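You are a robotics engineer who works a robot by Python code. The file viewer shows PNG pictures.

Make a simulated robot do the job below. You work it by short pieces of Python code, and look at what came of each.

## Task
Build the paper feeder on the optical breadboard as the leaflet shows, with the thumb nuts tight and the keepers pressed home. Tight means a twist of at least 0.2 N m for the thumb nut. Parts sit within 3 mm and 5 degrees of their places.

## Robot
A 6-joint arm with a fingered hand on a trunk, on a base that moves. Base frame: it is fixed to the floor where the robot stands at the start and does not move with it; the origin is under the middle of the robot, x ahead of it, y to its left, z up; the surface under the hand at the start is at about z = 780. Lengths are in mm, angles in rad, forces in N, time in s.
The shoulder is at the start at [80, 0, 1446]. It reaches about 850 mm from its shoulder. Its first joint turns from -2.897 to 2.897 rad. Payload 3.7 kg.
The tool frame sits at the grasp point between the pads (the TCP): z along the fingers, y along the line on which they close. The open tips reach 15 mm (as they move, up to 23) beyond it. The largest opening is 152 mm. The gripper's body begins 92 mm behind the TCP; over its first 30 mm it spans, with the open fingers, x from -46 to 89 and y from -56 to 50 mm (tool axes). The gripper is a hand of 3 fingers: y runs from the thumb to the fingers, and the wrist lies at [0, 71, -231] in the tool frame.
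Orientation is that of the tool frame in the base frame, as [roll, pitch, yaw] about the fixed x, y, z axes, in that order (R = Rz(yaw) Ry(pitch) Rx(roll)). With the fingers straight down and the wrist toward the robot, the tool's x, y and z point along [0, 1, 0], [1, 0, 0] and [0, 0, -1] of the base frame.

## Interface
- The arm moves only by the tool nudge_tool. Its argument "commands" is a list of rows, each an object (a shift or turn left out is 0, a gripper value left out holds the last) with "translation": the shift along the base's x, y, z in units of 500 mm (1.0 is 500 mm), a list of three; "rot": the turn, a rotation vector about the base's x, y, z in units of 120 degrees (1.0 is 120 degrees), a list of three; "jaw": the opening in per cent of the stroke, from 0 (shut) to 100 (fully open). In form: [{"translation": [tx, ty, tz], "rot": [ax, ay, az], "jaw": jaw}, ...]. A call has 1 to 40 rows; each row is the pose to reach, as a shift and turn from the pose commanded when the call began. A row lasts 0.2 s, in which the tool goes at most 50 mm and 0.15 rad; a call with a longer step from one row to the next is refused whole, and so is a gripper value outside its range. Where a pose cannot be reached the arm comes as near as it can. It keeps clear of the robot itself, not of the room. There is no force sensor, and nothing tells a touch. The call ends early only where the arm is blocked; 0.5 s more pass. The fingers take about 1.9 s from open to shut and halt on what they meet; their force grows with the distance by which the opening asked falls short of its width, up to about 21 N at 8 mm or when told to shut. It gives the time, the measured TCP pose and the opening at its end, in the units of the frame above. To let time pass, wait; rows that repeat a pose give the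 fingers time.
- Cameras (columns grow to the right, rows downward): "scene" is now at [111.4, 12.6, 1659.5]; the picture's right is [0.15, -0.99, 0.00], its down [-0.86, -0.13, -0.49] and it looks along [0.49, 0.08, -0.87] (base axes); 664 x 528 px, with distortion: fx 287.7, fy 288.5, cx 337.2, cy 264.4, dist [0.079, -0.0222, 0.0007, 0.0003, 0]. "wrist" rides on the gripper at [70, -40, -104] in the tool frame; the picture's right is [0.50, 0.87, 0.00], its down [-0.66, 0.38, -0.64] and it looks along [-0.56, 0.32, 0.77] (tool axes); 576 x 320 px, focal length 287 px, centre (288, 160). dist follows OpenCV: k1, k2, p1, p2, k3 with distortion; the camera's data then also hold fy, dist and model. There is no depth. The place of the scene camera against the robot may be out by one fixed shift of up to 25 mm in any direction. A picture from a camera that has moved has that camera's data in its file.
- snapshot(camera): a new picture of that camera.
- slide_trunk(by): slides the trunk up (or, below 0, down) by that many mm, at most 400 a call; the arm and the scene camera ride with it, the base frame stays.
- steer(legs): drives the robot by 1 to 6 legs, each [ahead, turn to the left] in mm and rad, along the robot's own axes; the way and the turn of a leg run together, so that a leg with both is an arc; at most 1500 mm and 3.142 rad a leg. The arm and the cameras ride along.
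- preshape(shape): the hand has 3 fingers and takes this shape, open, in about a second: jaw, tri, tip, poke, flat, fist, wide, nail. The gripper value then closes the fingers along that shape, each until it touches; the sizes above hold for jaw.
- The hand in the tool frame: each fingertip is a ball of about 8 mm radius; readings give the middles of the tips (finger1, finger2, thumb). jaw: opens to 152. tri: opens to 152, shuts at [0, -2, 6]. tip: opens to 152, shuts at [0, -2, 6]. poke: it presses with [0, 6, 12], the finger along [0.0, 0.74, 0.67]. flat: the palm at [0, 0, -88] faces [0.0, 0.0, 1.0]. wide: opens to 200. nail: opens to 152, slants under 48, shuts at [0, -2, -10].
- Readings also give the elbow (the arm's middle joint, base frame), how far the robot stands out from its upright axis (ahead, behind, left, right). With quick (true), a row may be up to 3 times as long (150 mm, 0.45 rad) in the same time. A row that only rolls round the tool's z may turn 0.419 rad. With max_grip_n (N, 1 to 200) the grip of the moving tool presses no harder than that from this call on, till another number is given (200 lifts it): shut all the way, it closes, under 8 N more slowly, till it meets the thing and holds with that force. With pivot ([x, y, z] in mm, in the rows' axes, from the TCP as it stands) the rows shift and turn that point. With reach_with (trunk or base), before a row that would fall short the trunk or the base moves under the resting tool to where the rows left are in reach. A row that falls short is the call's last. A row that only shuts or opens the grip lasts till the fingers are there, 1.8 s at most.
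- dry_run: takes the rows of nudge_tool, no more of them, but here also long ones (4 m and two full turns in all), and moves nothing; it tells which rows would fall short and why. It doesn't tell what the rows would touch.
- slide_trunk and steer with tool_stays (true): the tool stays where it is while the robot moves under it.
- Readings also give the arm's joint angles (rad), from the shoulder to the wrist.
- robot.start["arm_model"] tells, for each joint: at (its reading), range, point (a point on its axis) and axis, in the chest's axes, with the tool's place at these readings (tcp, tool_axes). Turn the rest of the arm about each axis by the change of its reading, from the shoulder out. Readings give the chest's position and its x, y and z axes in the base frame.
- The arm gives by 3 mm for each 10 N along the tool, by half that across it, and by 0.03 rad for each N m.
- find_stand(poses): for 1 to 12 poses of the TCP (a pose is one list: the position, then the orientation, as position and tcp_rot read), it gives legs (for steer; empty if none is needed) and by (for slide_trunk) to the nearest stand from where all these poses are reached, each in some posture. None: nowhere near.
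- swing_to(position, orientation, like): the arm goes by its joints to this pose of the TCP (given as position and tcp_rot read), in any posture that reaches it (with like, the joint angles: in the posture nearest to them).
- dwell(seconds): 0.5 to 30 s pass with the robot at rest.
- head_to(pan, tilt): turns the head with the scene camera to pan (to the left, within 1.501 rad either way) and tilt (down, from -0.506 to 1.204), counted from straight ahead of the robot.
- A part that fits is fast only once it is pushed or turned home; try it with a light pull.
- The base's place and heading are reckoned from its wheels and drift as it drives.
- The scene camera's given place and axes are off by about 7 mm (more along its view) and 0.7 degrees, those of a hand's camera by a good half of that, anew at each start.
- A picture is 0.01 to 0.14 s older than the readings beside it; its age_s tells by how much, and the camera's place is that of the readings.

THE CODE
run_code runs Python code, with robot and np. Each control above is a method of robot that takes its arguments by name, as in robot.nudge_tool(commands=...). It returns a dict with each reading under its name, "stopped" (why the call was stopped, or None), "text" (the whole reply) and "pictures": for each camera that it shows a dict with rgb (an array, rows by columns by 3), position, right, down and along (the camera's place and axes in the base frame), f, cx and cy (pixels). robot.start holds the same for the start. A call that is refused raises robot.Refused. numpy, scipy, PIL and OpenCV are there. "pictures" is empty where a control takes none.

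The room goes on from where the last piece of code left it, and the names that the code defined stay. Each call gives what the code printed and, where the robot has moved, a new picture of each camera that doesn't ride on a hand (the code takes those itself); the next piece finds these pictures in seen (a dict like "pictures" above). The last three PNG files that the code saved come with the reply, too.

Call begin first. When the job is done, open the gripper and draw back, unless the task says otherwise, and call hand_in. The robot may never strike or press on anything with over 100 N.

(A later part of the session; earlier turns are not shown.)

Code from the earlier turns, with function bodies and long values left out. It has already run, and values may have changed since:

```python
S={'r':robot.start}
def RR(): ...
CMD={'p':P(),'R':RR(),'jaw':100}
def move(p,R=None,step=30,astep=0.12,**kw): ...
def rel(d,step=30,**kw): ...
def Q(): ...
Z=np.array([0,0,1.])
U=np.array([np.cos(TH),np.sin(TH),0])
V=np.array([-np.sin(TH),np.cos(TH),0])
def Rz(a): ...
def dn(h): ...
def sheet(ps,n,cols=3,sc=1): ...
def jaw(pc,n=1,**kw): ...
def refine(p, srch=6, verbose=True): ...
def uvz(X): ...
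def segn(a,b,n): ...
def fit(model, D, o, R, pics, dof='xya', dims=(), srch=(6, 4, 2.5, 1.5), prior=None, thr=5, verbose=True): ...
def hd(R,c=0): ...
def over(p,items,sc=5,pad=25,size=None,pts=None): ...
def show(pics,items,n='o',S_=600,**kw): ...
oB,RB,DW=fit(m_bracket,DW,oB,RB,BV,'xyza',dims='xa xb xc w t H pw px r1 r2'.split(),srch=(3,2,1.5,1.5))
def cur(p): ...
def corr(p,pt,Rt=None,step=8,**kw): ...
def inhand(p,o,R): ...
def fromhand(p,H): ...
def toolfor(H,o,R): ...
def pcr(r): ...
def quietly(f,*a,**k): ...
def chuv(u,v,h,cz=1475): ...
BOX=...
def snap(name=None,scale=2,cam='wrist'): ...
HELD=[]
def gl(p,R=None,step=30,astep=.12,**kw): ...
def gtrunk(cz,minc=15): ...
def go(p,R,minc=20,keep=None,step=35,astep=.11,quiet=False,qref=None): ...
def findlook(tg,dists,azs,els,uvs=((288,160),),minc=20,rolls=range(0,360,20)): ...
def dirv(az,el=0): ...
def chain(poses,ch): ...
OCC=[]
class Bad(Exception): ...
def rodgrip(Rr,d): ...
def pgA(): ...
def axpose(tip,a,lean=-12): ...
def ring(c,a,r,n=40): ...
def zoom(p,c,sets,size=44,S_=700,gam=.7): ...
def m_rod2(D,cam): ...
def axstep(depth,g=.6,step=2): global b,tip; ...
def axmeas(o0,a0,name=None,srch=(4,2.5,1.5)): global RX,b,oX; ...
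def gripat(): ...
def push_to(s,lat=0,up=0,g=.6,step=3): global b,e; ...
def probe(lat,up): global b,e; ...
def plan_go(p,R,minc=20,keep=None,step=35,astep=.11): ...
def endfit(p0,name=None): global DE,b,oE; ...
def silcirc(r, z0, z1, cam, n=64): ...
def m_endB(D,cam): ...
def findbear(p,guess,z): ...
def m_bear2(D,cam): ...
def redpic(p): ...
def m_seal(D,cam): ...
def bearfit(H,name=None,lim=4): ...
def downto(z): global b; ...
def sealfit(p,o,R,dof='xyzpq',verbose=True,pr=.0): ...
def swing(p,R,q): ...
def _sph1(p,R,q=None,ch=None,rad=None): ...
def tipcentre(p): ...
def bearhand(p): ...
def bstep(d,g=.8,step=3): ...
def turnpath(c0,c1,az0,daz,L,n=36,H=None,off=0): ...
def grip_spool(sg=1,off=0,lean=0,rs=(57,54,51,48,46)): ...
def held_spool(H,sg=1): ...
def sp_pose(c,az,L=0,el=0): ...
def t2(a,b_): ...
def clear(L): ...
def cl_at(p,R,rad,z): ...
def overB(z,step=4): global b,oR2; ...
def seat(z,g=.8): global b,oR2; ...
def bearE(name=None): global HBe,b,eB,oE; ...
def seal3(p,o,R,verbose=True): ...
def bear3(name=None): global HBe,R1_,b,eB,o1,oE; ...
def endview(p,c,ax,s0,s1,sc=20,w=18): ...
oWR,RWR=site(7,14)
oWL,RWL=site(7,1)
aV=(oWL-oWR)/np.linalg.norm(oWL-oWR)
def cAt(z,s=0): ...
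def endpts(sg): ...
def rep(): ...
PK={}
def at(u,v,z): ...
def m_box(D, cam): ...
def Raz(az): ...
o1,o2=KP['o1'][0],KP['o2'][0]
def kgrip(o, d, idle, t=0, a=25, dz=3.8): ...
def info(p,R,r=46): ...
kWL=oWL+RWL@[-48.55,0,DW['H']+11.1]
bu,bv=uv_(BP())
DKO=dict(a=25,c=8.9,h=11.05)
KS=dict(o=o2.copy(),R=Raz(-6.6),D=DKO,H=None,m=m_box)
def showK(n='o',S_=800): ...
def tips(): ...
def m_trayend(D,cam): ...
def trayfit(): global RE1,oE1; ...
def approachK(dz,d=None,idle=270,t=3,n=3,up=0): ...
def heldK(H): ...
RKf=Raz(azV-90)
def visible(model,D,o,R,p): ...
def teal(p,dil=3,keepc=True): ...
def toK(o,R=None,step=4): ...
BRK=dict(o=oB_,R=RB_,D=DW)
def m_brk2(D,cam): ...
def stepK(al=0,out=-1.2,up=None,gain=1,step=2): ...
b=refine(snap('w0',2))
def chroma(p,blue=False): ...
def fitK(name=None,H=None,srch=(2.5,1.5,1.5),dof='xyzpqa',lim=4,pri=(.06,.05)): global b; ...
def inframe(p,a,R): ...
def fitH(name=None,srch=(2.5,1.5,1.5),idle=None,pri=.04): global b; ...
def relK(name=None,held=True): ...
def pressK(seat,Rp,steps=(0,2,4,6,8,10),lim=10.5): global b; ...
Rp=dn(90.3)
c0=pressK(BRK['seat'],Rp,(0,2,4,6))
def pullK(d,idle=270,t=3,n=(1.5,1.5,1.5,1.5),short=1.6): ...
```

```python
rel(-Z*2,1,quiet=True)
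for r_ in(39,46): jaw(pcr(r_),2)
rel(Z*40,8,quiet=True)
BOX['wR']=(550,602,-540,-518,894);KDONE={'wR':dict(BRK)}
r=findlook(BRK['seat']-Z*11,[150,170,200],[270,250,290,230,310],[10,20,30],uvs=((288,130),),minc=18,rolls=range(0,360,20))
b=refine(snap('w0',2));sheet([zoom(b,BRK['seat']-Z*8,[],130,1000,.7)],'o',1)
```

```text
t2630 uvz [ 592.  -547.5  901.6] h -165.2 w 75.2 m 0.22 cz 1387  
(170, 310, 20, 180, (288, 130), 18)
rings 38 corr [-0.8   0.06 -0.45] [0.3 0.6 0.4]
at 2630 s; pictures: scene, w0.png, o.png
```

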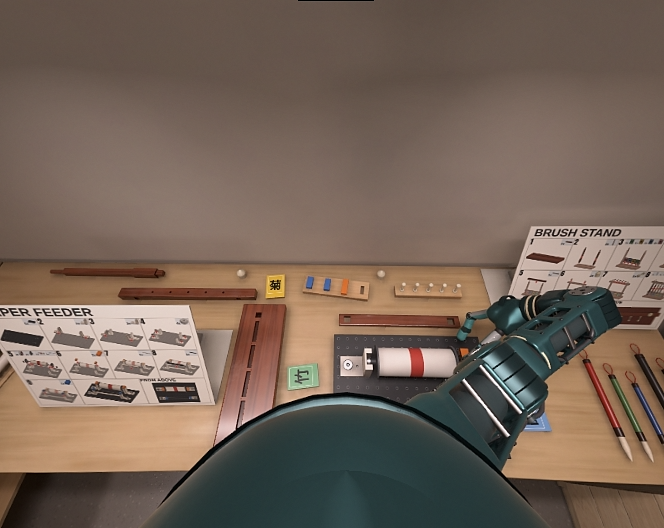

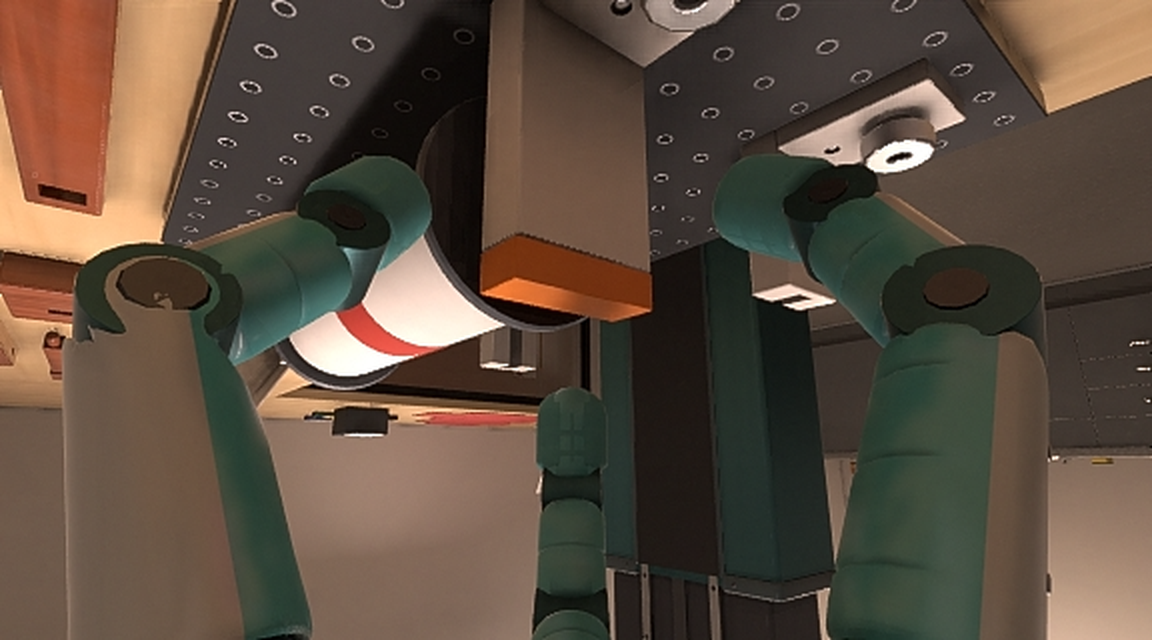

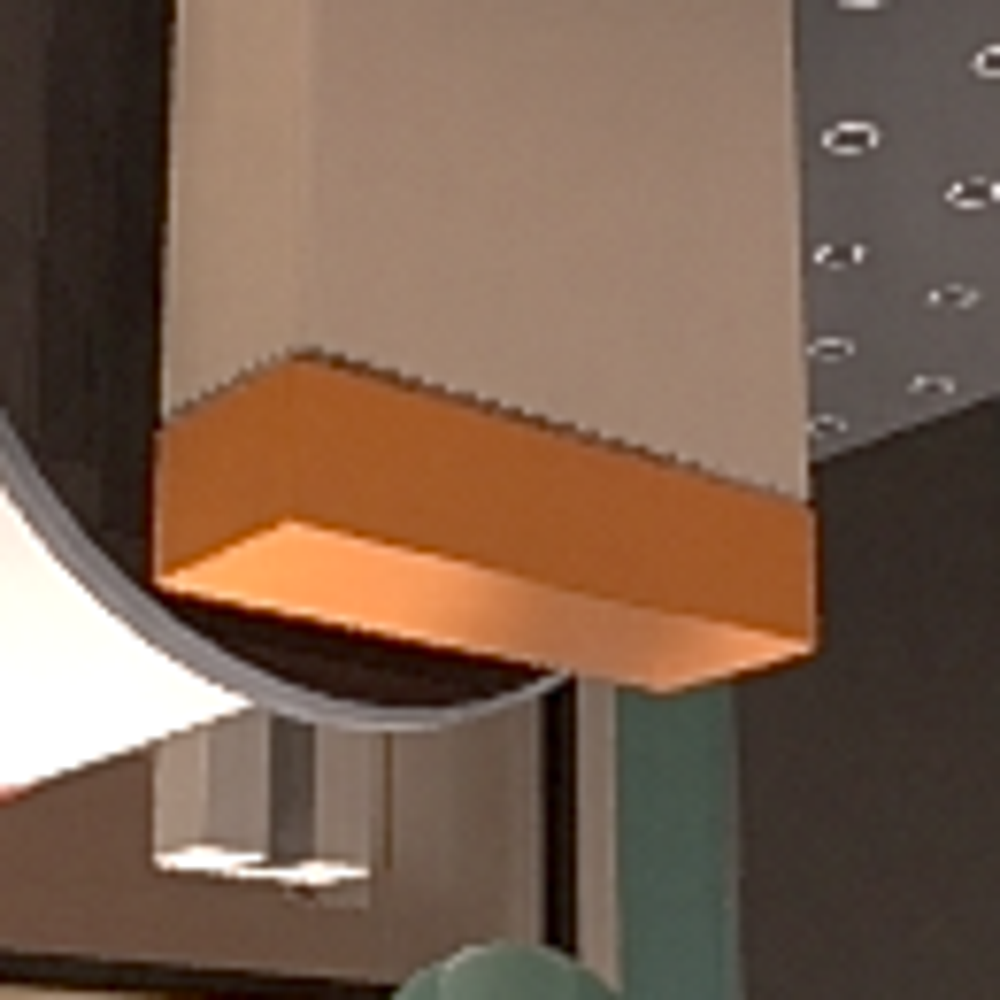

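```python
def ck(kk,d,idle,t,u,v,czs,up=40):
    p_,R_=kgrip(kk,d,idle,t);best=(-1,None)
    for cz in czs:
        c=chain([(p_+Z*up,R_),(p_,R_)],chuv(u,v,0,cz))
        if c is not None and c[0]>best[0]: best=(round(float(c[0]),2),cz,round(float(c[1][0][6]),1))
    return best
czs=range(1340,1560,20)
for u,v in[(255,-233),(200,-233),(290,-233),(255,-180),(255,-300),(200,-150)]:
    print(u,v,'S2 pick',ck(o1,dirv(-96.6,0),270,2,u,v,czs),'place',ck(kWL,aV,270,2,u,v,czs),'| S1',ck(o1,dirv(-96.6,0),270,17,u,v,czs),ck(kWL,-aV,270,17,u,v,czs),'| S3',ck(o1,dirv(83.4,0),150,18,u,v,czs),ck(kWL,aV,150,18,u,v,czs))
```

```text
255 -233 S2 pick (0.31, 1380, -1.4) place (0.11, 1540, 1.2) | S1 (0.17, 1340, -1.4) (0.32, 1540, -1.4) | S3 (0.58, 1440, -2.4) (0.06, 1360, -2.9)
200 -233 S2 pick (-1, None) place (0.17, 1540, 1.2) | S1 (-1, None) (0.35, 1540, -1.4) | S3 (0.56, 1380, -2.4) (0.16, 1340, -2.8)
290 -233 S2 pick (0.35, 1420, -1.3) place (0.07, 1540, 1.1) | S1 (0.18, 1380, -1.3) (0.29, 1540, -1.4) | S3 (0.58, 1460, -2.4) (-1, None)
255 -180 S2 pick (0.37, 1380, -1.5) place (0.02, 1540, 1.0) | S1 (0.24, 1340, -1.5) (0.5, 1540, -1.5) | S3 (0.42, 1440, -2.6) (0.01, 1540, 3.0)
255 -300 S2 pick (0.19, 1360, -1.3) place (0.26, 1540, 1.4) | S1 (-1, None) (0.11, 1540, -1.2) | S3 (0.74, 1400, -2.3) (0.34, 1540, -2.7)
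200 -150 S2 pick (-1, None) place (0.07, 1540, 1.0) | S1 (-1, None) (0.59, 1540, -1.6) | S3 (0.37, 1380, -2.6) (-1, None)
at 2630 s; pictures: none, as the robot has not moved
```

```python
print(ck(o1,dirv(-96.6,0),270,10,bu,bv,czs),ck(kWL,-aV,270,10,bu,bv,czs),[ck(kWL,-aV,270,10,bu,bv,[c]) for c in(1420,1460,1500)])
gl(CMD['p']-RR()[:,2]*40+Z*30,None,15,quiet=True,minc=8)
r=go(at(720,-330,960),dn(110),25);assert r
assert gtrunk(1362)
KS.update(o=o1.copy(),R=Raz(-6.55),D=DKO,idle=270)
pK,RK_=kgrip(o1,dirv(-96.6,0),270,10)
r=go(pK+Z*45,RK_,20);fitK('w0',dof='xyza',srch=(6,4,2.5,1.5));showK()
```

```text
(0.23, 1360, -1.4) (0.39, 1540, -1.5) [(0.1, 1420, -1.8), (0.2, 1460, -1.7), (0.29, 1500, -1.6)]
t2642 uvz [ 718.7 -328.6  959. ] h 110.1 w 75.2 m 0.21 cz 1387  
t2643 uvz [ 720.7 -330.   933.9] h 109.9 w 75.2 m 0.21 cz 1362  
t2644 uvz [ 806.7 -262.3  858.3] h 83.4 w 75.2 m 0.21 cz 1362  
keeper [ 809.9  -244.36  809.16] yaw -6.93 tiltU 0.00 tiltV 0.00 inhand [-1.21 26.56 45.15] lag [-1.2 -1.1  0.7]
at 2644 s; pictures: scene, w0.png, o.png
```

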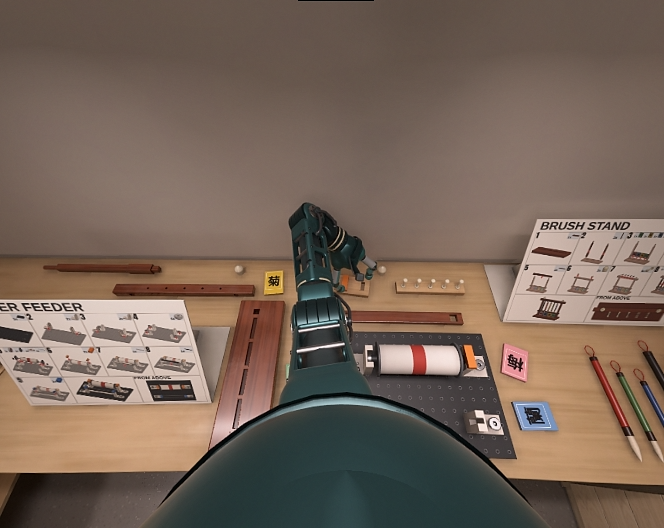

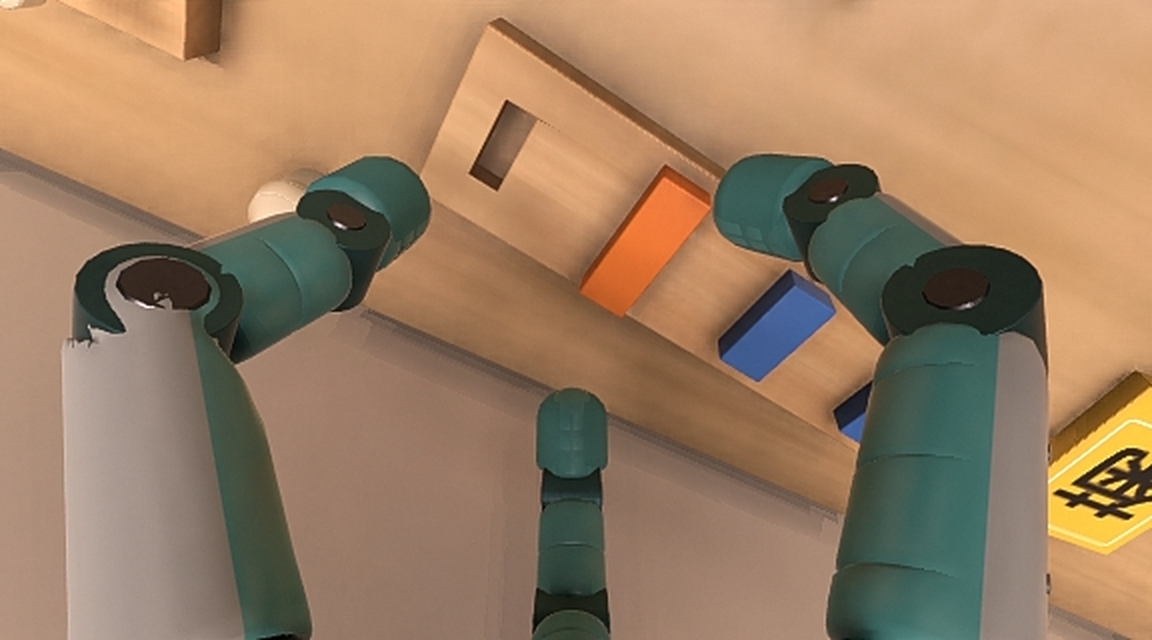

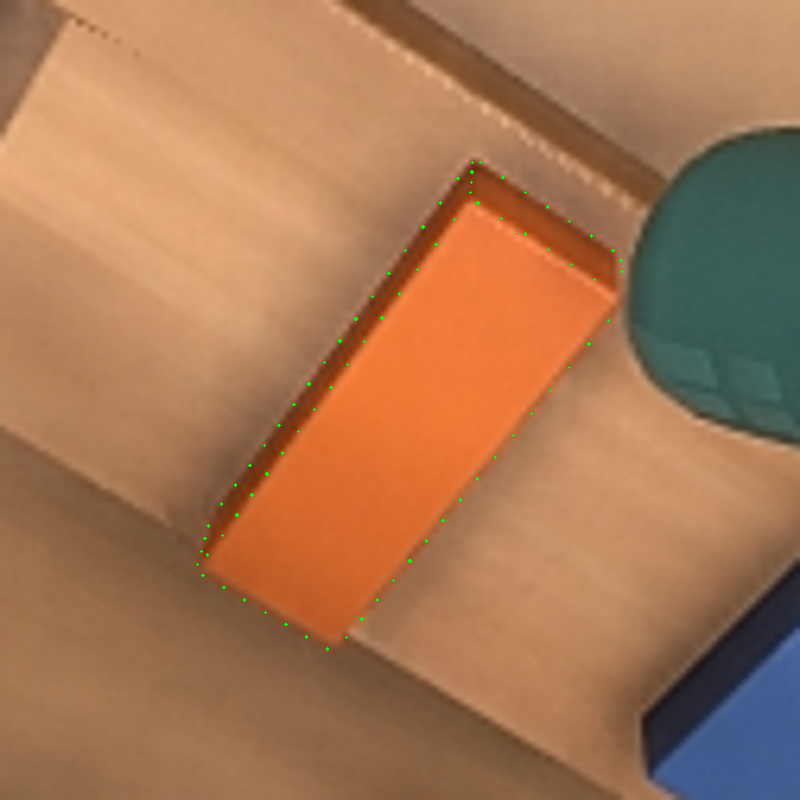

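```python
def fitK(name=None,H=None,srch=(3,1.5,1.5),dof='xyzpqa',lim=5,pri=(.03,.05),chr_=False):
    global b
    b=refine(snap(name),verbose=False);b['mask']=teal(b,2);q=chroma(b,KS['D']['a']<20) if chr_ else b
    o,R=(KS['o'],KS['R']) if H is None else fromhand(b,H)
    o_,R_,_=quietly(fit,KS['m'],KS['D'],o,R,[q],dof,srch=srch,prior=np.array([pri[0]]*3+[pri[1]]*3),thr=4)
    if np.linalg.norm(o_-o)>lim: raise Bad('keeper fit jumped %s'%(o_-o))
    KS['o'],KS['R']=o_,R_;KS['H']=inhand(b,o_,R_);z=R_[:,2]
    print('keeper',uvz(o_).round(2),'yaw %.2f tiltU %.2f tiltV %.2f'%(hd(R_),np.degrees(z@U),np.degrees(z@V)),'inhand',KS['H'][0].round(2),'lag',(uvz(cur(b)[0])-uvz(CMD['p'])).round(1))
fitK(dof='xyza',srch=(4,2.5,1.5))
approachK(1.9,t=10,n=1,up=14);approachK(1.9,t=10,n=4)
oE1,RE1=at(800.5,-317.8,796.3),Raz(83.45);trayfit();snap('w0',2);showK()
```

```text
keeper [ 811.05 -243.94  805.83] yaw -6.76 tiltU 0.00 tiltV 0.00 inhand [-2.32 27.7  48.33] lag [-1.2 -1.1  0.7]
keeper [ 809.22 -243.79  805.13] yaw -6.91 tiltU 0.00 tiltV 0.00 inhand [ 2.06 18.09 16.03] lag [-0.6  1.6 -2.4]
keeper [ 807.96 -244.02  804.51] yaw -6.92 tiltU 0.00 tiltV 0.00 inhand [ 1.82 19.35  6.95] lag [-0.1  0.9 -0.2]
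keeper [ 805.55 -244.74  807.68] yaw -7.07 tiltU 0.00 tiltV 0.00 inhand [ 1.68 17.08  1.26] lag [-0.7  1.1 -0.1]
keeper [ 805.24 -242.86  807.1 ] yaw -6.53 tiltU 0.00 tiltV 0.00 inhand [ 0.66 21.66  4.07] lag [-0.7  0.1 -0.1]
keeper [ 804.39 -243.35  806.85] yaw -7.22 tiltU 0.00 tiltV 0.00 inhand [-0.02 16.66  4.74] lag [-1.3  1.7 -0.3]
   tray end [ 798.9 -315.1  797.3] yaw 82.88 tiltU 1.65 tiltV -0.03 keeper in tray [71.8  3.7  9.7]
at 2649 s; pictures: scene, w0.png, o.png
```

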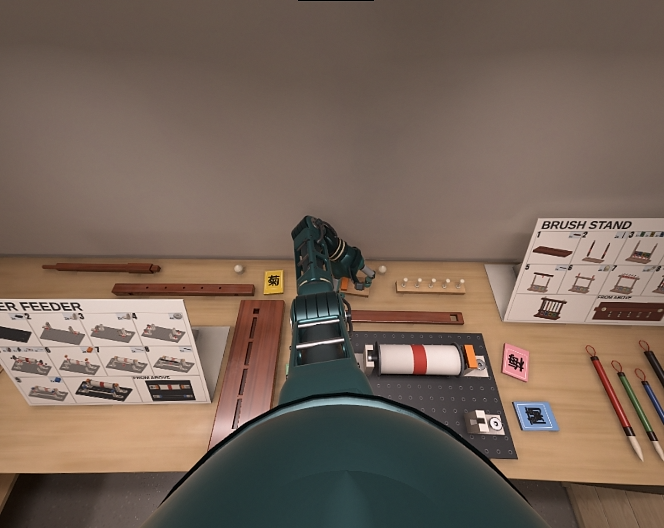

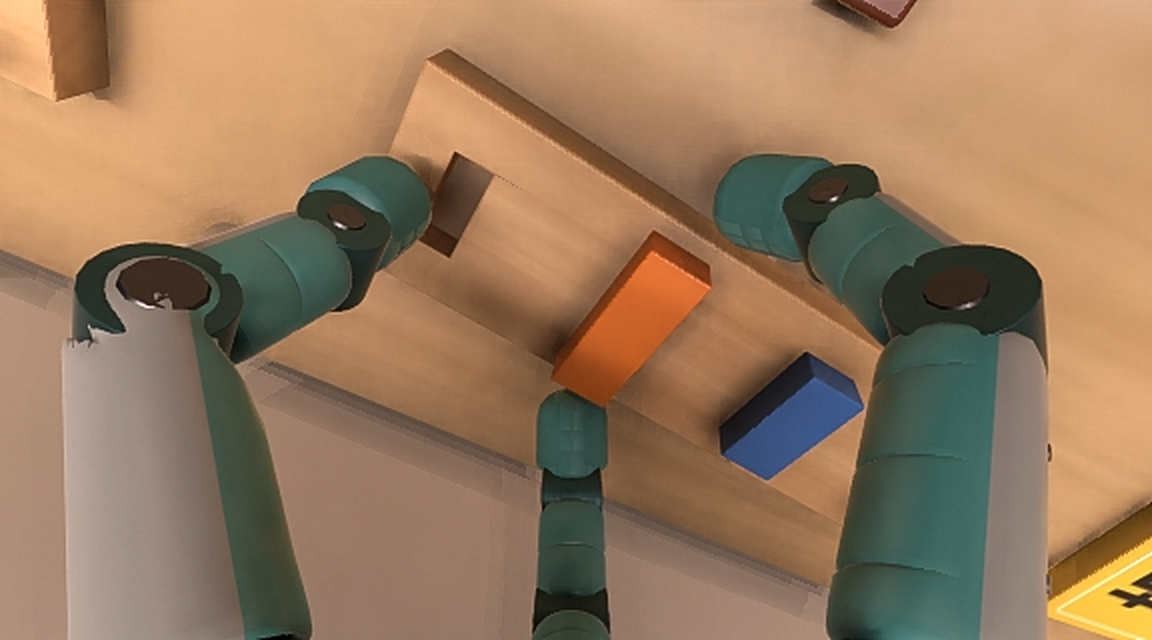

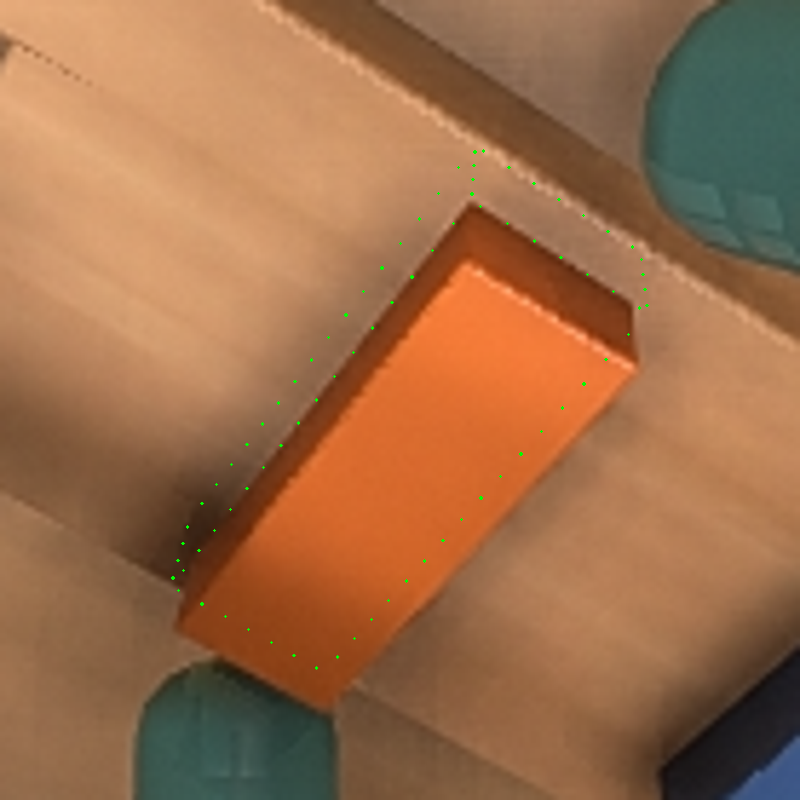

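```python
def fitK(name=None,H=None,srch=(1.2,1.2),dof='xyzpqa',lim=8,pri=(.03,.05)):
    global b
    b=refine(snap(name),verbose=False);b['mask']=teal(b,2);q=chroma(b,KS['D']['a']<20);q['g'][...,1]=0
    o,R=(KS['o'],KS['R']) if H is None else fromhand(b,H)
    pr=np.array([pri[0]]*3+[pri[1]]*3)
    o_,R_,_=quietly(fit,m_sil,KS['D'],o,R,[q],dof,srch=(9,6,3,1.5),prior=pr*3,thr=8)
    o_,R_,_=quietly(fit,KS['m'],KS['D'],o_,R_,[b],dof,srch=(1.5,1.2),prior=pr,thr=4)
    if np.linalg.norm(o_-o)>lim: raise Bad('keeper fit jumped %s'%(o_-o))
    KS['o'],KS['R']=o_,R_;KS['H']=inhand(b,o_,R_);z=R_[:,2]
    print('keeper',uvz(o_).round(2),'yaw %.2f tiltU %.2f tiltV %.2f'%(hd(R_),np.degrees(z@U),np.degrees(z@V)),'inhand',KS['H'][0].round(2),'lag',(uvz(cur(b)[0])-uvz(CMD['p'])).round(1))
def m_sil(D,cam):
    a,c,h=D['a'],D['c'],D['h'];lo=np.array([-a,-c,-h]);hi=np.array([a,c,0.]);E=[]
    vis={(k,s):(cam[k]>hi[k] if s else cam[k]<lo[k]) for k in range(3) for s in(0,1)}
    if 'vis' in KS: vis=KS['vis']
    for k in range(3):
        i,j=[m for m in range(3) if m!=k]
        for si in(0,1):
            for sj in(0,1):
                p0=lo.copy();p1=lo.copy();p1[k]=hi[k]
                for p_ in(p0,p1): p_[i]=(lo,hi)[si][i];p_[j]=(lo,hi)[sj][j]
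                X,T=segn(p0,p1,(16,7,4)[k])
                if vis[(i,si)]==vis[(j,sj)]: X=X*0+(lo+hi)/2   # hidden inside the box
                E.append((X,T))
    return E,[('box',tuple(lo),tuple(hi))]
KS.update(o=at(809.5,-243.3,807.2),R=Raz(-6.55))
fitK(dof='xyza');showK()
```

```text
keeper [ 809.09 -241.22  807.21] yaw -6.73 tiltU 0.00 tiltV 0.00 inhand [-4.44 19.21  3.91] lag [-1.3  1.7 -0.3]
at 2649 s; pictures: o.png
```

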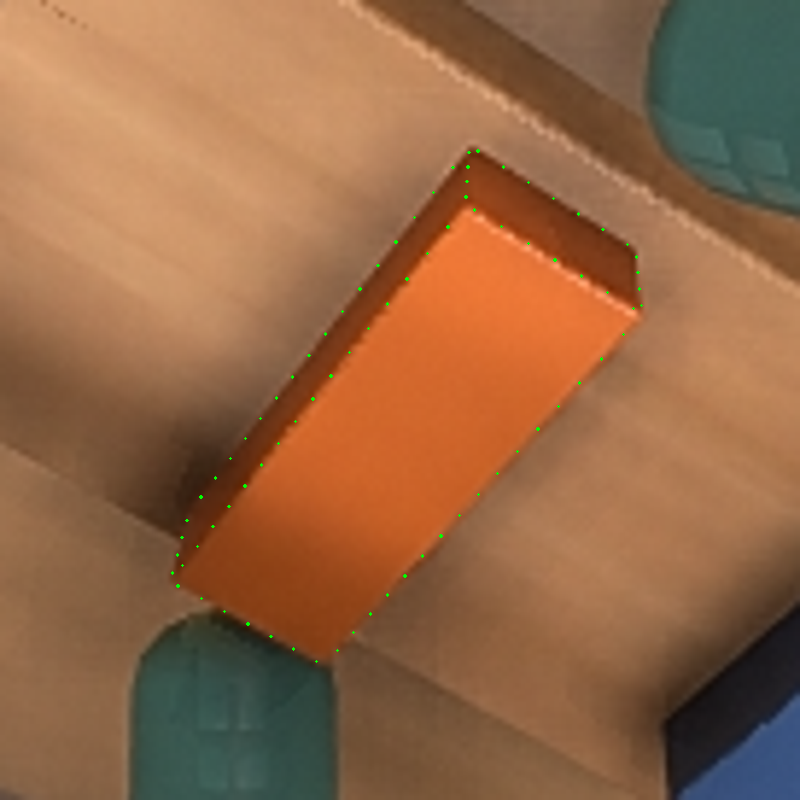

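```python
approachK(1.9,t=10,n=4)
oE1,RE1=at(800.5,-316.5,796.3),Raz(83.45);trayfit()
assert abs(KS['H'][0][0])<1.2 and 3.4<KS['H'][0][2]<5
for r_ in(41,38.6,36.5): jaw(pcr(r_),2)
print(np.round(S['r']['fingertips'],1).tolist());fitH();trayfit()
rel(Z*4,2,quiet=True);fitH('w0');trayfit()
show([b],[(m_box,DKO,KS['o'],KS['R']),(m_trayend,{},oE1,RE1)],'o',900)
```

```text
keeper [ 810.35 -244.27  806.27] yaw -6.73 tiltU 0.00 tiltV 0.00 inhand [-0.62 18.06  4.26] lag [-0.6 -0.6 -1.2]
   tray end [ 800.2 -318.2  796.3] yaw 82.84 tiltU 1.41 tiltV 0.06 keeper in tray [74.6 -0.6 10.3]
[[32.2, 19.1, 7.3], [-33.1, 19.1, 5.9], [0.7, -37.4, 5.4]]
keeper [ 809.64 -244.78  807.66] yaw -6.94 tiltU 0.67 tiltV 0.04 inhand [ 0.   17.74  2.9 ] lag [-0.7 -1.1 -1.2]
   tray end [ 800.1 -318.2  796.3] yaw 82.73 tiltU 1.05 tiltV 0.42 keeper in tray [73.9  0.  12.1]
keeper [ 809.73 -242.94  811.48] yaw -7.00 tiltU 2.79 tiltV -1.17 inhand [ 0.   17.16  2.87] lag [-0.5  1.3 -1.5]
   tray end [ 801.4 -315.9  796.6] yaw 83.26 tiltU 1.34 tiltV 0.58 keeper in tray [73.3  0.7 15.8]
at 2653 s; pictures: scene, w0.png, o.png
```

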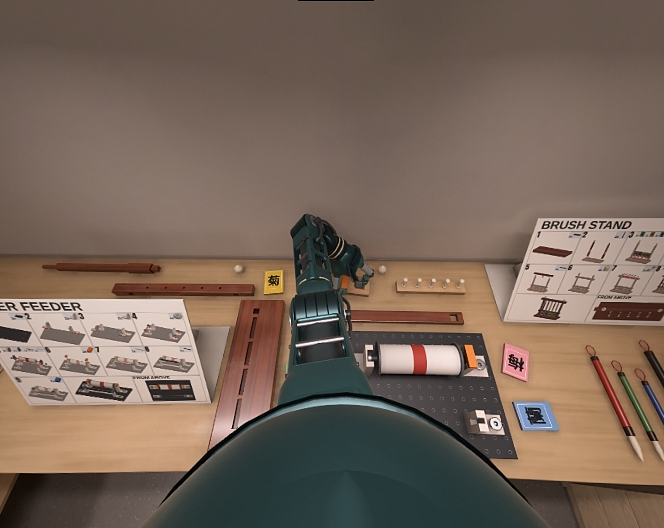

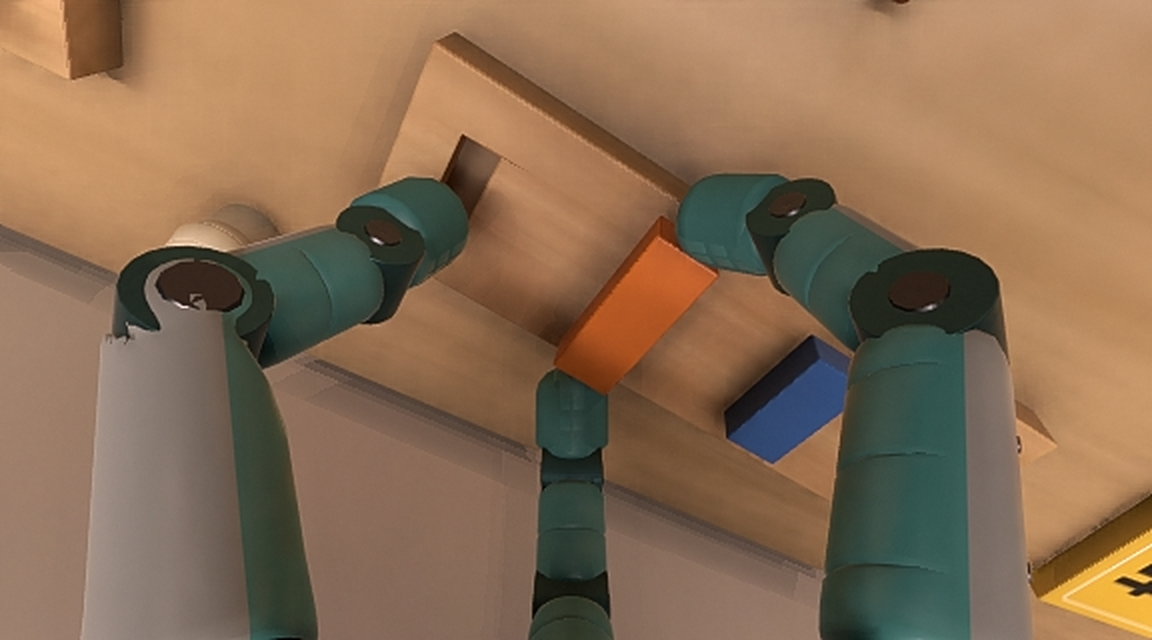

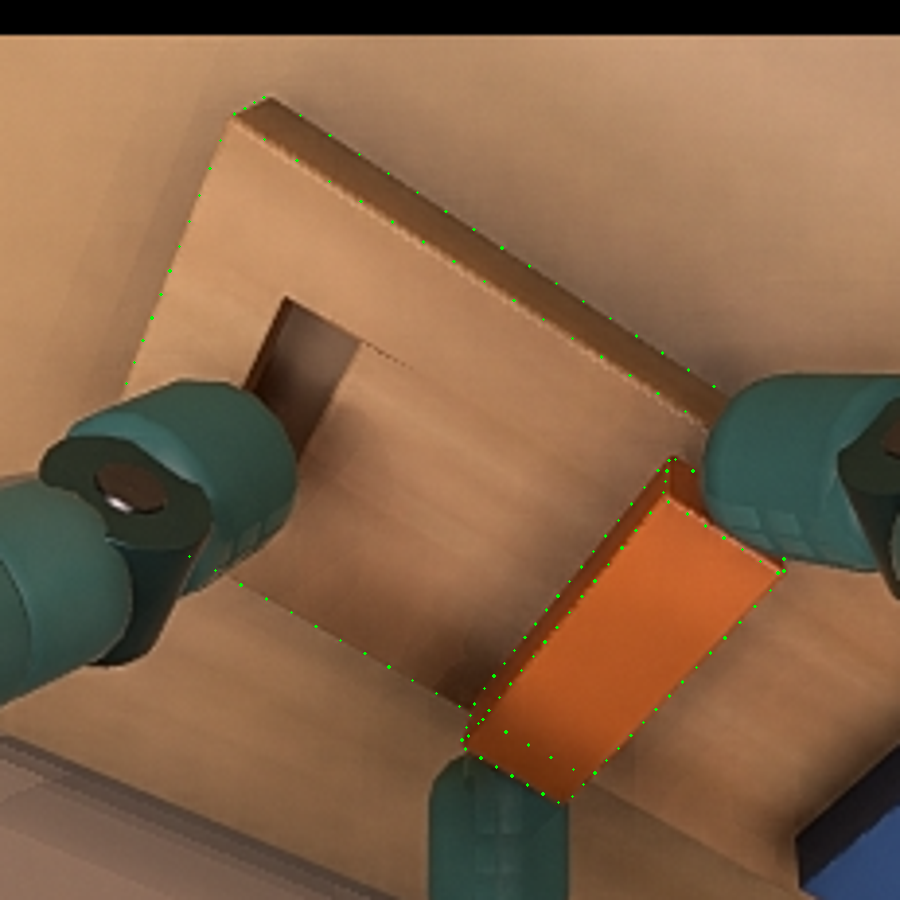

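```python
def fitH(name=None,srch=(2.5,1.5),idle=None,pri=.04,plain=True):
    global b
    idle=KS.get('idle',270) if idle is None else idle
    b=refine(snap(name),verbose=False);b['mask']=teal(b);a,Rt=cur(b);A=Rz(np.radians(idle-270))
    q=inframe(chroma(b,KS['D']['a']<20),a,Rt@A);o=A.T@KS['H'][0];o[0]=0;R=A.T@KS['H'][1]
    o_,R_,_=quietly(fit,KS['m'],KS['D'],o,R,[q],'yzpqa',srch=srch,prior=np.array([pri]*6),thr=4)
    if plain: o_,R_,_=quietly(fit,KS['m'],KS['D'],o_,R_,[inframe(b,a,Rt@A)],'yzpqa',srch=(1.2,1.0),prior=np.array([pri]*6),thr=3)
    KS['H']=(A@o_,A@R_);KS['o'],KS['R']=fromhand(b,KS['H']);z=KS['R'][:,2]
    print('keeper',uvz(KS['o']).round(2),'yaw %.2f tiltU %.2f tiltV %.2f'%(hd(KS['R']),np.degrees(z@U),np.degrees(z@V)),'inhand',o_.round(2),'lag',(uvz(cur(b)[0])-uvz(CMD['p'])).round(1))
for dz in(3,4,8):
    rel(Z*dz,2,quiet=True);fitH();trayfit()
    assert RE1[:,2]@V<.025
heldK(KS['H']);rel(Z*25,6,quiet=True);fitH()
assert gtrunk(1490)
fitH()
pT,RT_=toolfor(KS['H'],kWL+Z*40,RKf)
gl(pT,RT_,15,.06,minc=8);fitH('w0');refine(snap());print(Q().round(2))
```

```text
keeper [ 809.1  -243.61  815.07] yaw -7.34 tiltU 0.17 tiltV -0.22 inhand [ 0.   17.66  3.68] lag [-1.1  0.3  0. ]
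   tray end [ 800.7 -317.1  798. ] yaw 83.20 tiltU 1.42 tiltV 0.71 keeper in tray [73.7  0.8 18.2]
keeper [ 810.6  -243.4   820.58] yaw -6.94 tiltU 1.34 tiltV -0.43 inhand [ 0.   17.21  2.65] lag [0.3 0.7 0.4]
   tray end [ 801.9 -316.7  798.7] yaw 83.17 tiltU 1.24 tiltV 0.69 keeper in tray [73.5  0.6 22.9]
keeper [ 809.26 -243.35  826.42] yaw -7.42 tiltU 0.85 tiltV -0.06 inhand [ 0.   17.58  3.95] lag [-1.   0.7 -0.4]
   tray end [ 801.7 -316.5  796.4] yaw 83.48 tiltU 1.09 tiltV -0.05 keeper in tray [73.5  1.4 30.1]
keeper [ 809.55 -242.79  851.41] yaw -6.78 tiltU 1.35 tiltV -0.50 inhand [ 0.   17.16  2.72] lag [-0.7  1.4 -1.7]
t2660 uvz [ 807.7 -260.8  977.3] h 83.4 w 57.2 m 0.21 cz 1479  
keeper [ 809.59 -244.46  970.91] yaw -6.77 tiltU 0.56 tiltV -0.40 inhand [ 0.   17.34  3.39] lag [0. 0. 0.]
t2664 uvz [ 571.6 -315.6  939.8] h 90.3 w 57.6 m 0.24 cz 1479  
keeper [ 571.89 -299.06  933.52] yaw 0.22 tiltU -0.43 tiltV -0.67 inhand [ 0.   17.19  3.02] lag [-1.1  1.6  0.8]
rings 12 corr [ 0.49  0.28 -0.26] [-0.2 -0.  -1.4]
[-0.13 -0.2   0.    1.96 -0.9  -1.77 -1.63]
at 2664 s; pictures: scene, w0.png
```

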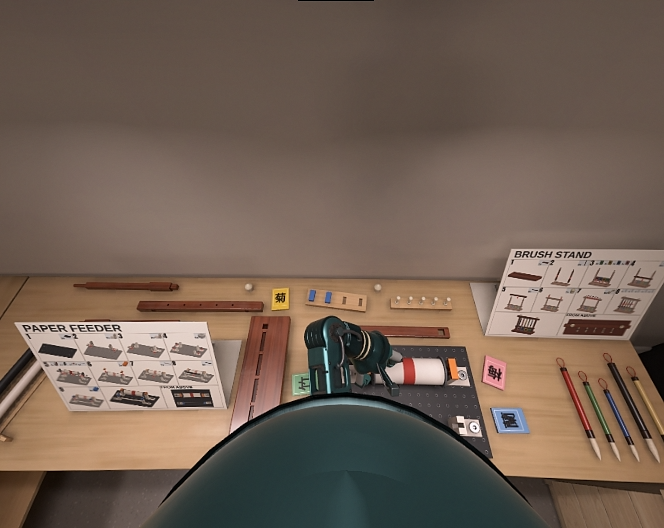

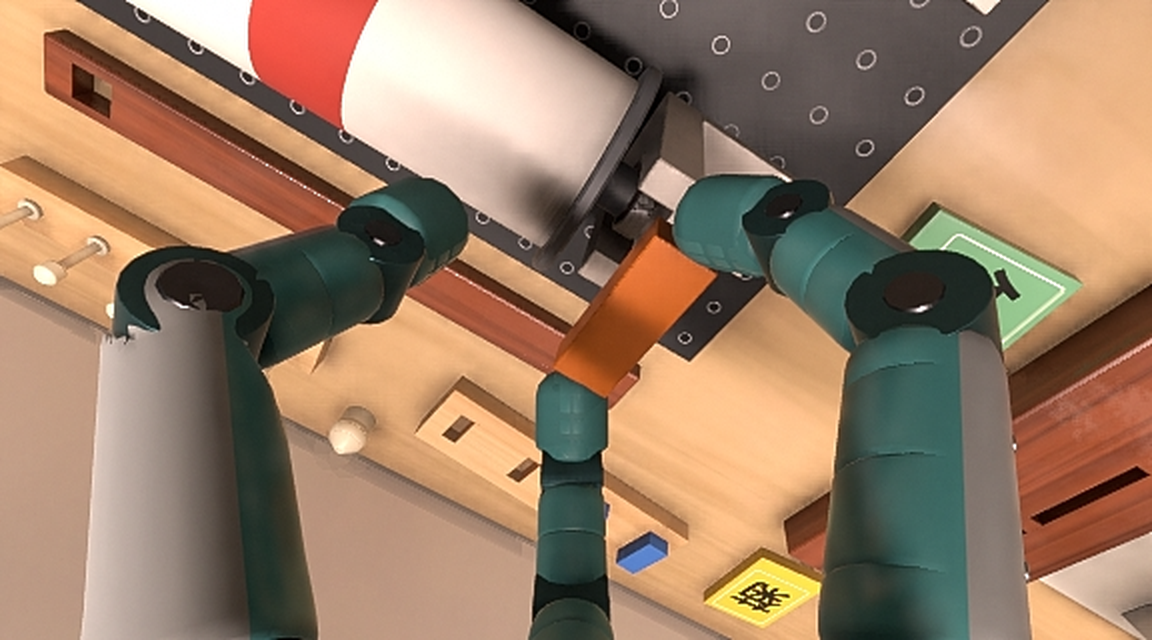

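```python
oB_,RB_,_=fit(m_brk2,DW,oWL,RWL,[PK['L']],'xya',srch=(2.5,1.5,1.5));print(uvz(oB_+RB_@[-48.55,0,0]),uvz(kWL))
oB2,RB2,_=fit(m_brk2,DW,oWR,RWR,[PK['R']],'xya',srch=(2.5,1.5,1.5));print(uvz(oB2+RB2@[-48.55,0,0]),uvz(KDONE['wR']['seat']))
BRK.update(o=oB_,R=RB_,D=DW);seat0=oB_+RB_@[-48.55,0,DW['H']+11.05]
toK(seat0+Z*15-aV*1.2,Raz(hd(RB_)-90),6);relK('w0');print(uvz(BRK['seat']))
OCC[:]=[(KS['o'],KS['R'],m_box(DKO,None)[1])];im=over(b,[(m_brk2,DW,BRK['on'],BRK['Rn'])],900);OCC.clear();sheet([im,over(b,[(m_box,DKO,KS['o'],KS['R'])],900)],'o',2)
```

```text
fit n [146] med 0.29 uvz [ 572.07 -251.69  798.6 ] yaw 90.69 zax [0. 0. 1.] {}
[ 572.653 -300.233  798.604] [ 572.867 -300.546  892.378]
fit n [101] med 0.14 uvz [ 575.6  -577.42  798.6 ] yaw -90.12 zax [0. 0. 1.] {}
[ 575.702 -528.871  798.604] [ 575.693 -528.938  892.328]
keeper [ 572.65 -301.44  905.83] yaw 0.63 tiltU 0.24 tiltV 0.61 inhand [ 0.   17.48  3.18] lag [-1.   1.3 -0.6]
     vs seat: along -0.06 out -1.20 up 13.51 dyaw -0.13
[ 572.696 -300.243  892.328]
at 2665 s; pictures: scene, w0.png, o.png
```

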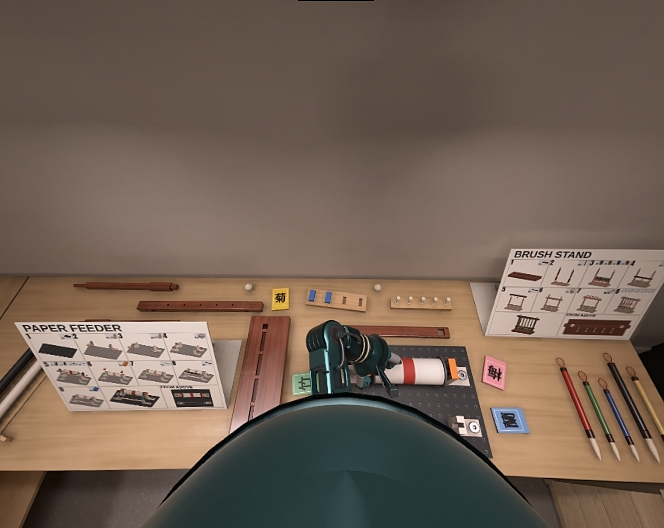

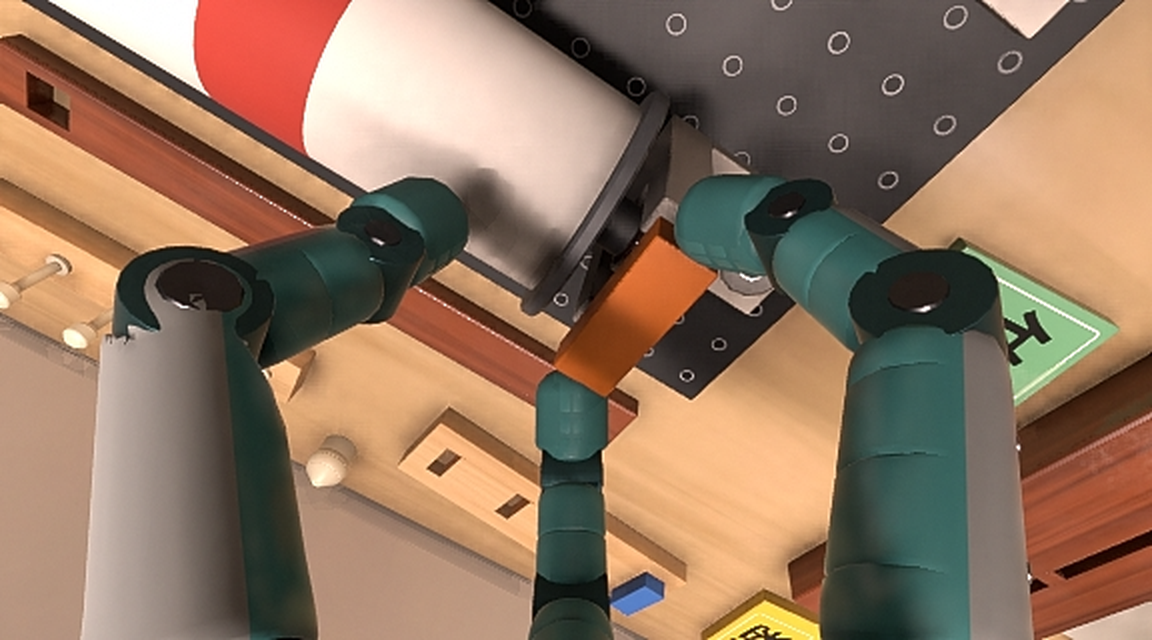

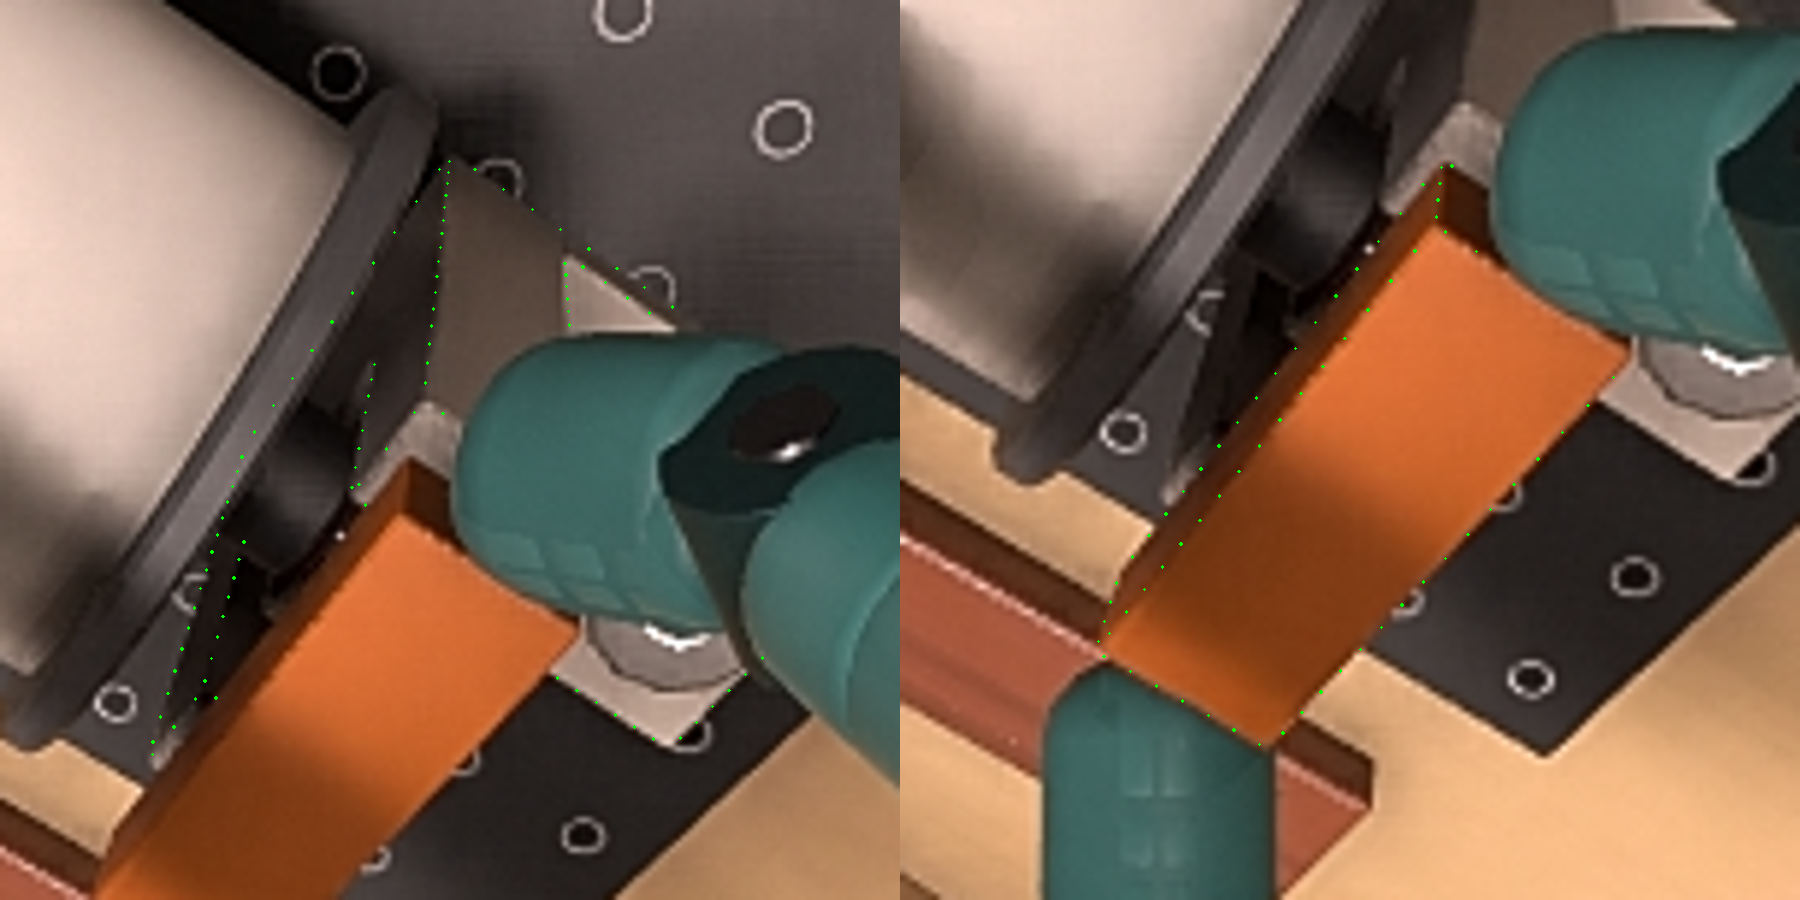

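```python
def insertK(ups=(10.5,8.5,6.5,4.7),outs=(-1.2,-1.2,-1.0,-.5)):
    z0=KS['H'][0][2]
    for up,out in zip(ups,outs):
        stepK(up=up,out=out,gain=.7,step=1.5);relK()
        if BRK['e'][2]>up+1.5 and KS['H'][0][2]<z0-1: print('CONTACT');return False
    return True
ok=insertK()
sheet([zoom(b,BRK['seat']-Z*8,[],130,1000,.7)],'o',1)
```

```text
keeper [ 572.77 -301.37  903.95] yaw 0.80 tiltU 0.16 tiltV 0.56 inhand [ 0.   17.47  3.17] lag [-0.9  1.4  0.5]
     vs seat: along 0.06 out -1.20 up 11.63 dyaw 0.06
keeper [ 573.68 -301.54  900.35] yaw 1.09 tiltU -0.25 tiltV 0.44 inhand [ 0.   17.36  3.13] lag [ 0.   1.3 -0. ]
     vs seat: along 0.91 out -1.34 up 8.02 dyaw 0.30
keeper [ 572.48 -301.43  898.5 ] yaw 0.93 tiltU 0.16 tiltV 0.42 inhand [ 0.   17.35  2.97] lag [-0.6  1.1 -0.5]
     vs seat: along -0.17 out -1.28 up 6.17 dyaw 0.25
keeper [ 572.91 -300.41  896.4 ] yaw 0.50 tiltU 0.48 tiltV 0.82 inhand [ 0.   17.47  3.52] lag [-0.2  1.6 -0.6]
     vs seat: along 0.25 out -0.22 up 4.07 dyaw -0.25
at 2668 s; pictures: scene, o.png
```

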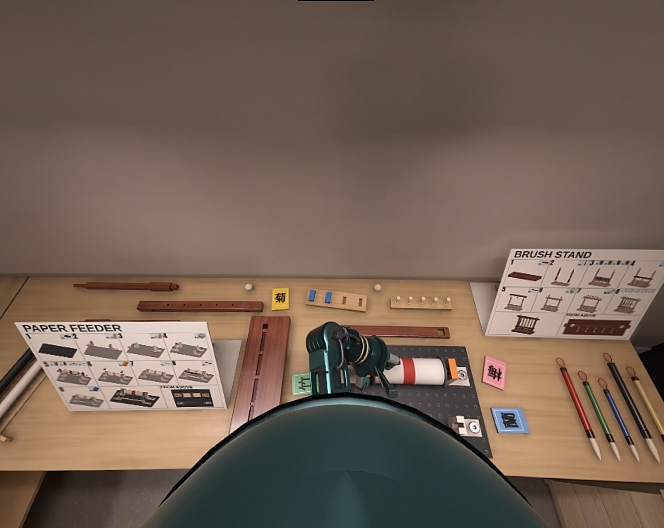

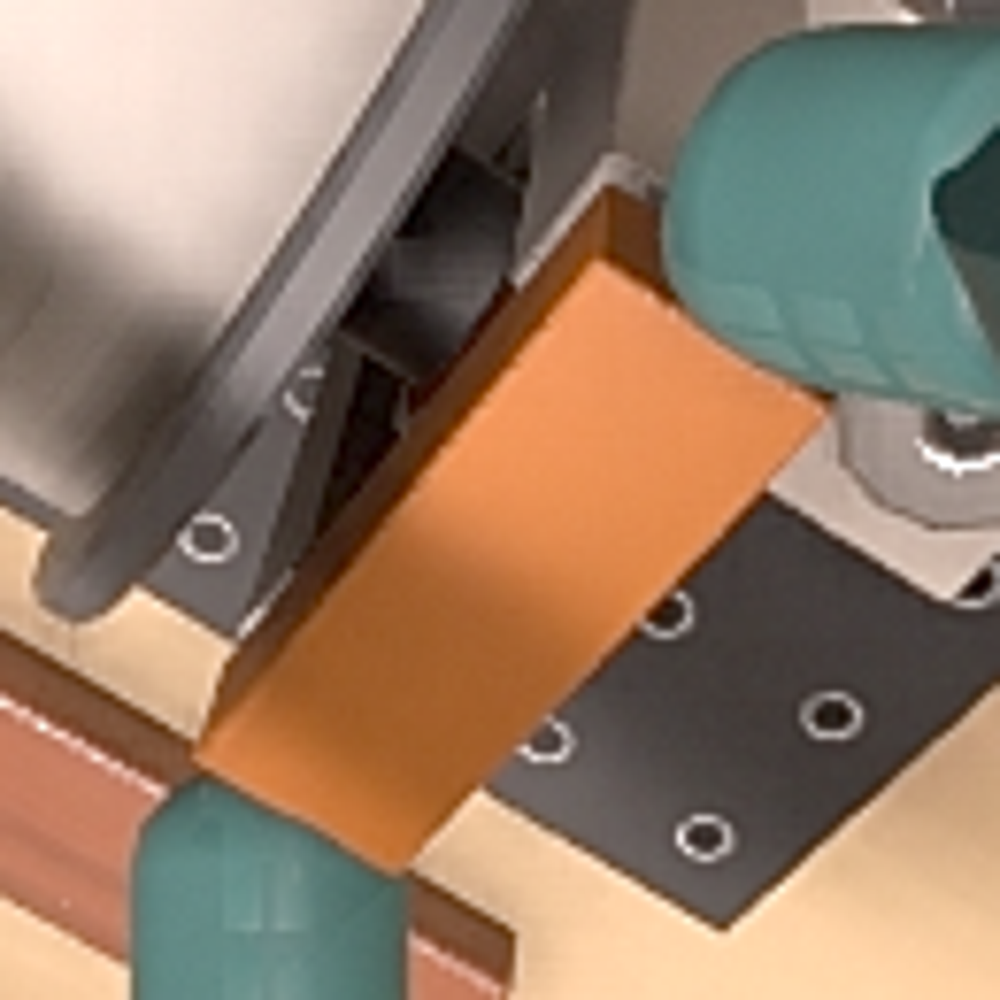

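```python
stepK(up=2.4,out=0,gain=.6,step=1);relK()
stepK(up=.9,out=0,gain=.6,step=1);relK()
for r_ in(39,42,46): jaw(pcr(r_),2)
HELD.clear()
rel(Z*20,5,quiet=True);relK('w0',held=False);showK('o',900)
```

```text
keeper [ 572.74 -300.46  895.12] yaw 0.74 tiltU 0.12 tiltV 0.20 inhand [ 0.   17.48  3.21] lag [-0.3  1.4 -0.5]
     vs seat: along 0.03 out -0.30 up 2.79 dyaw 0.02
keeper [ 572.68 -300.4   893.65] yaw 0.96 tiltU 0.59 tiltV 0.45 inhand [ 0.   17.4   3.09] lag [-0.3  1.3 -0.2]
     vs seat: along 0.01 out -0.35 up 1.32 dyaw 0.33
keeper [ 572.96 -299.52  892.48] yaw 0.90 tiltU 0.14 tiltV 0.40 inhand [ 0.13 22.11 23.42] lag [-0.1  1.4 -0.5]
     vs seat: along 0.15 out 0.69 up 0.16 dyaw 0.04
at 2673 s; pictures: scene, w0.png, o.png
```

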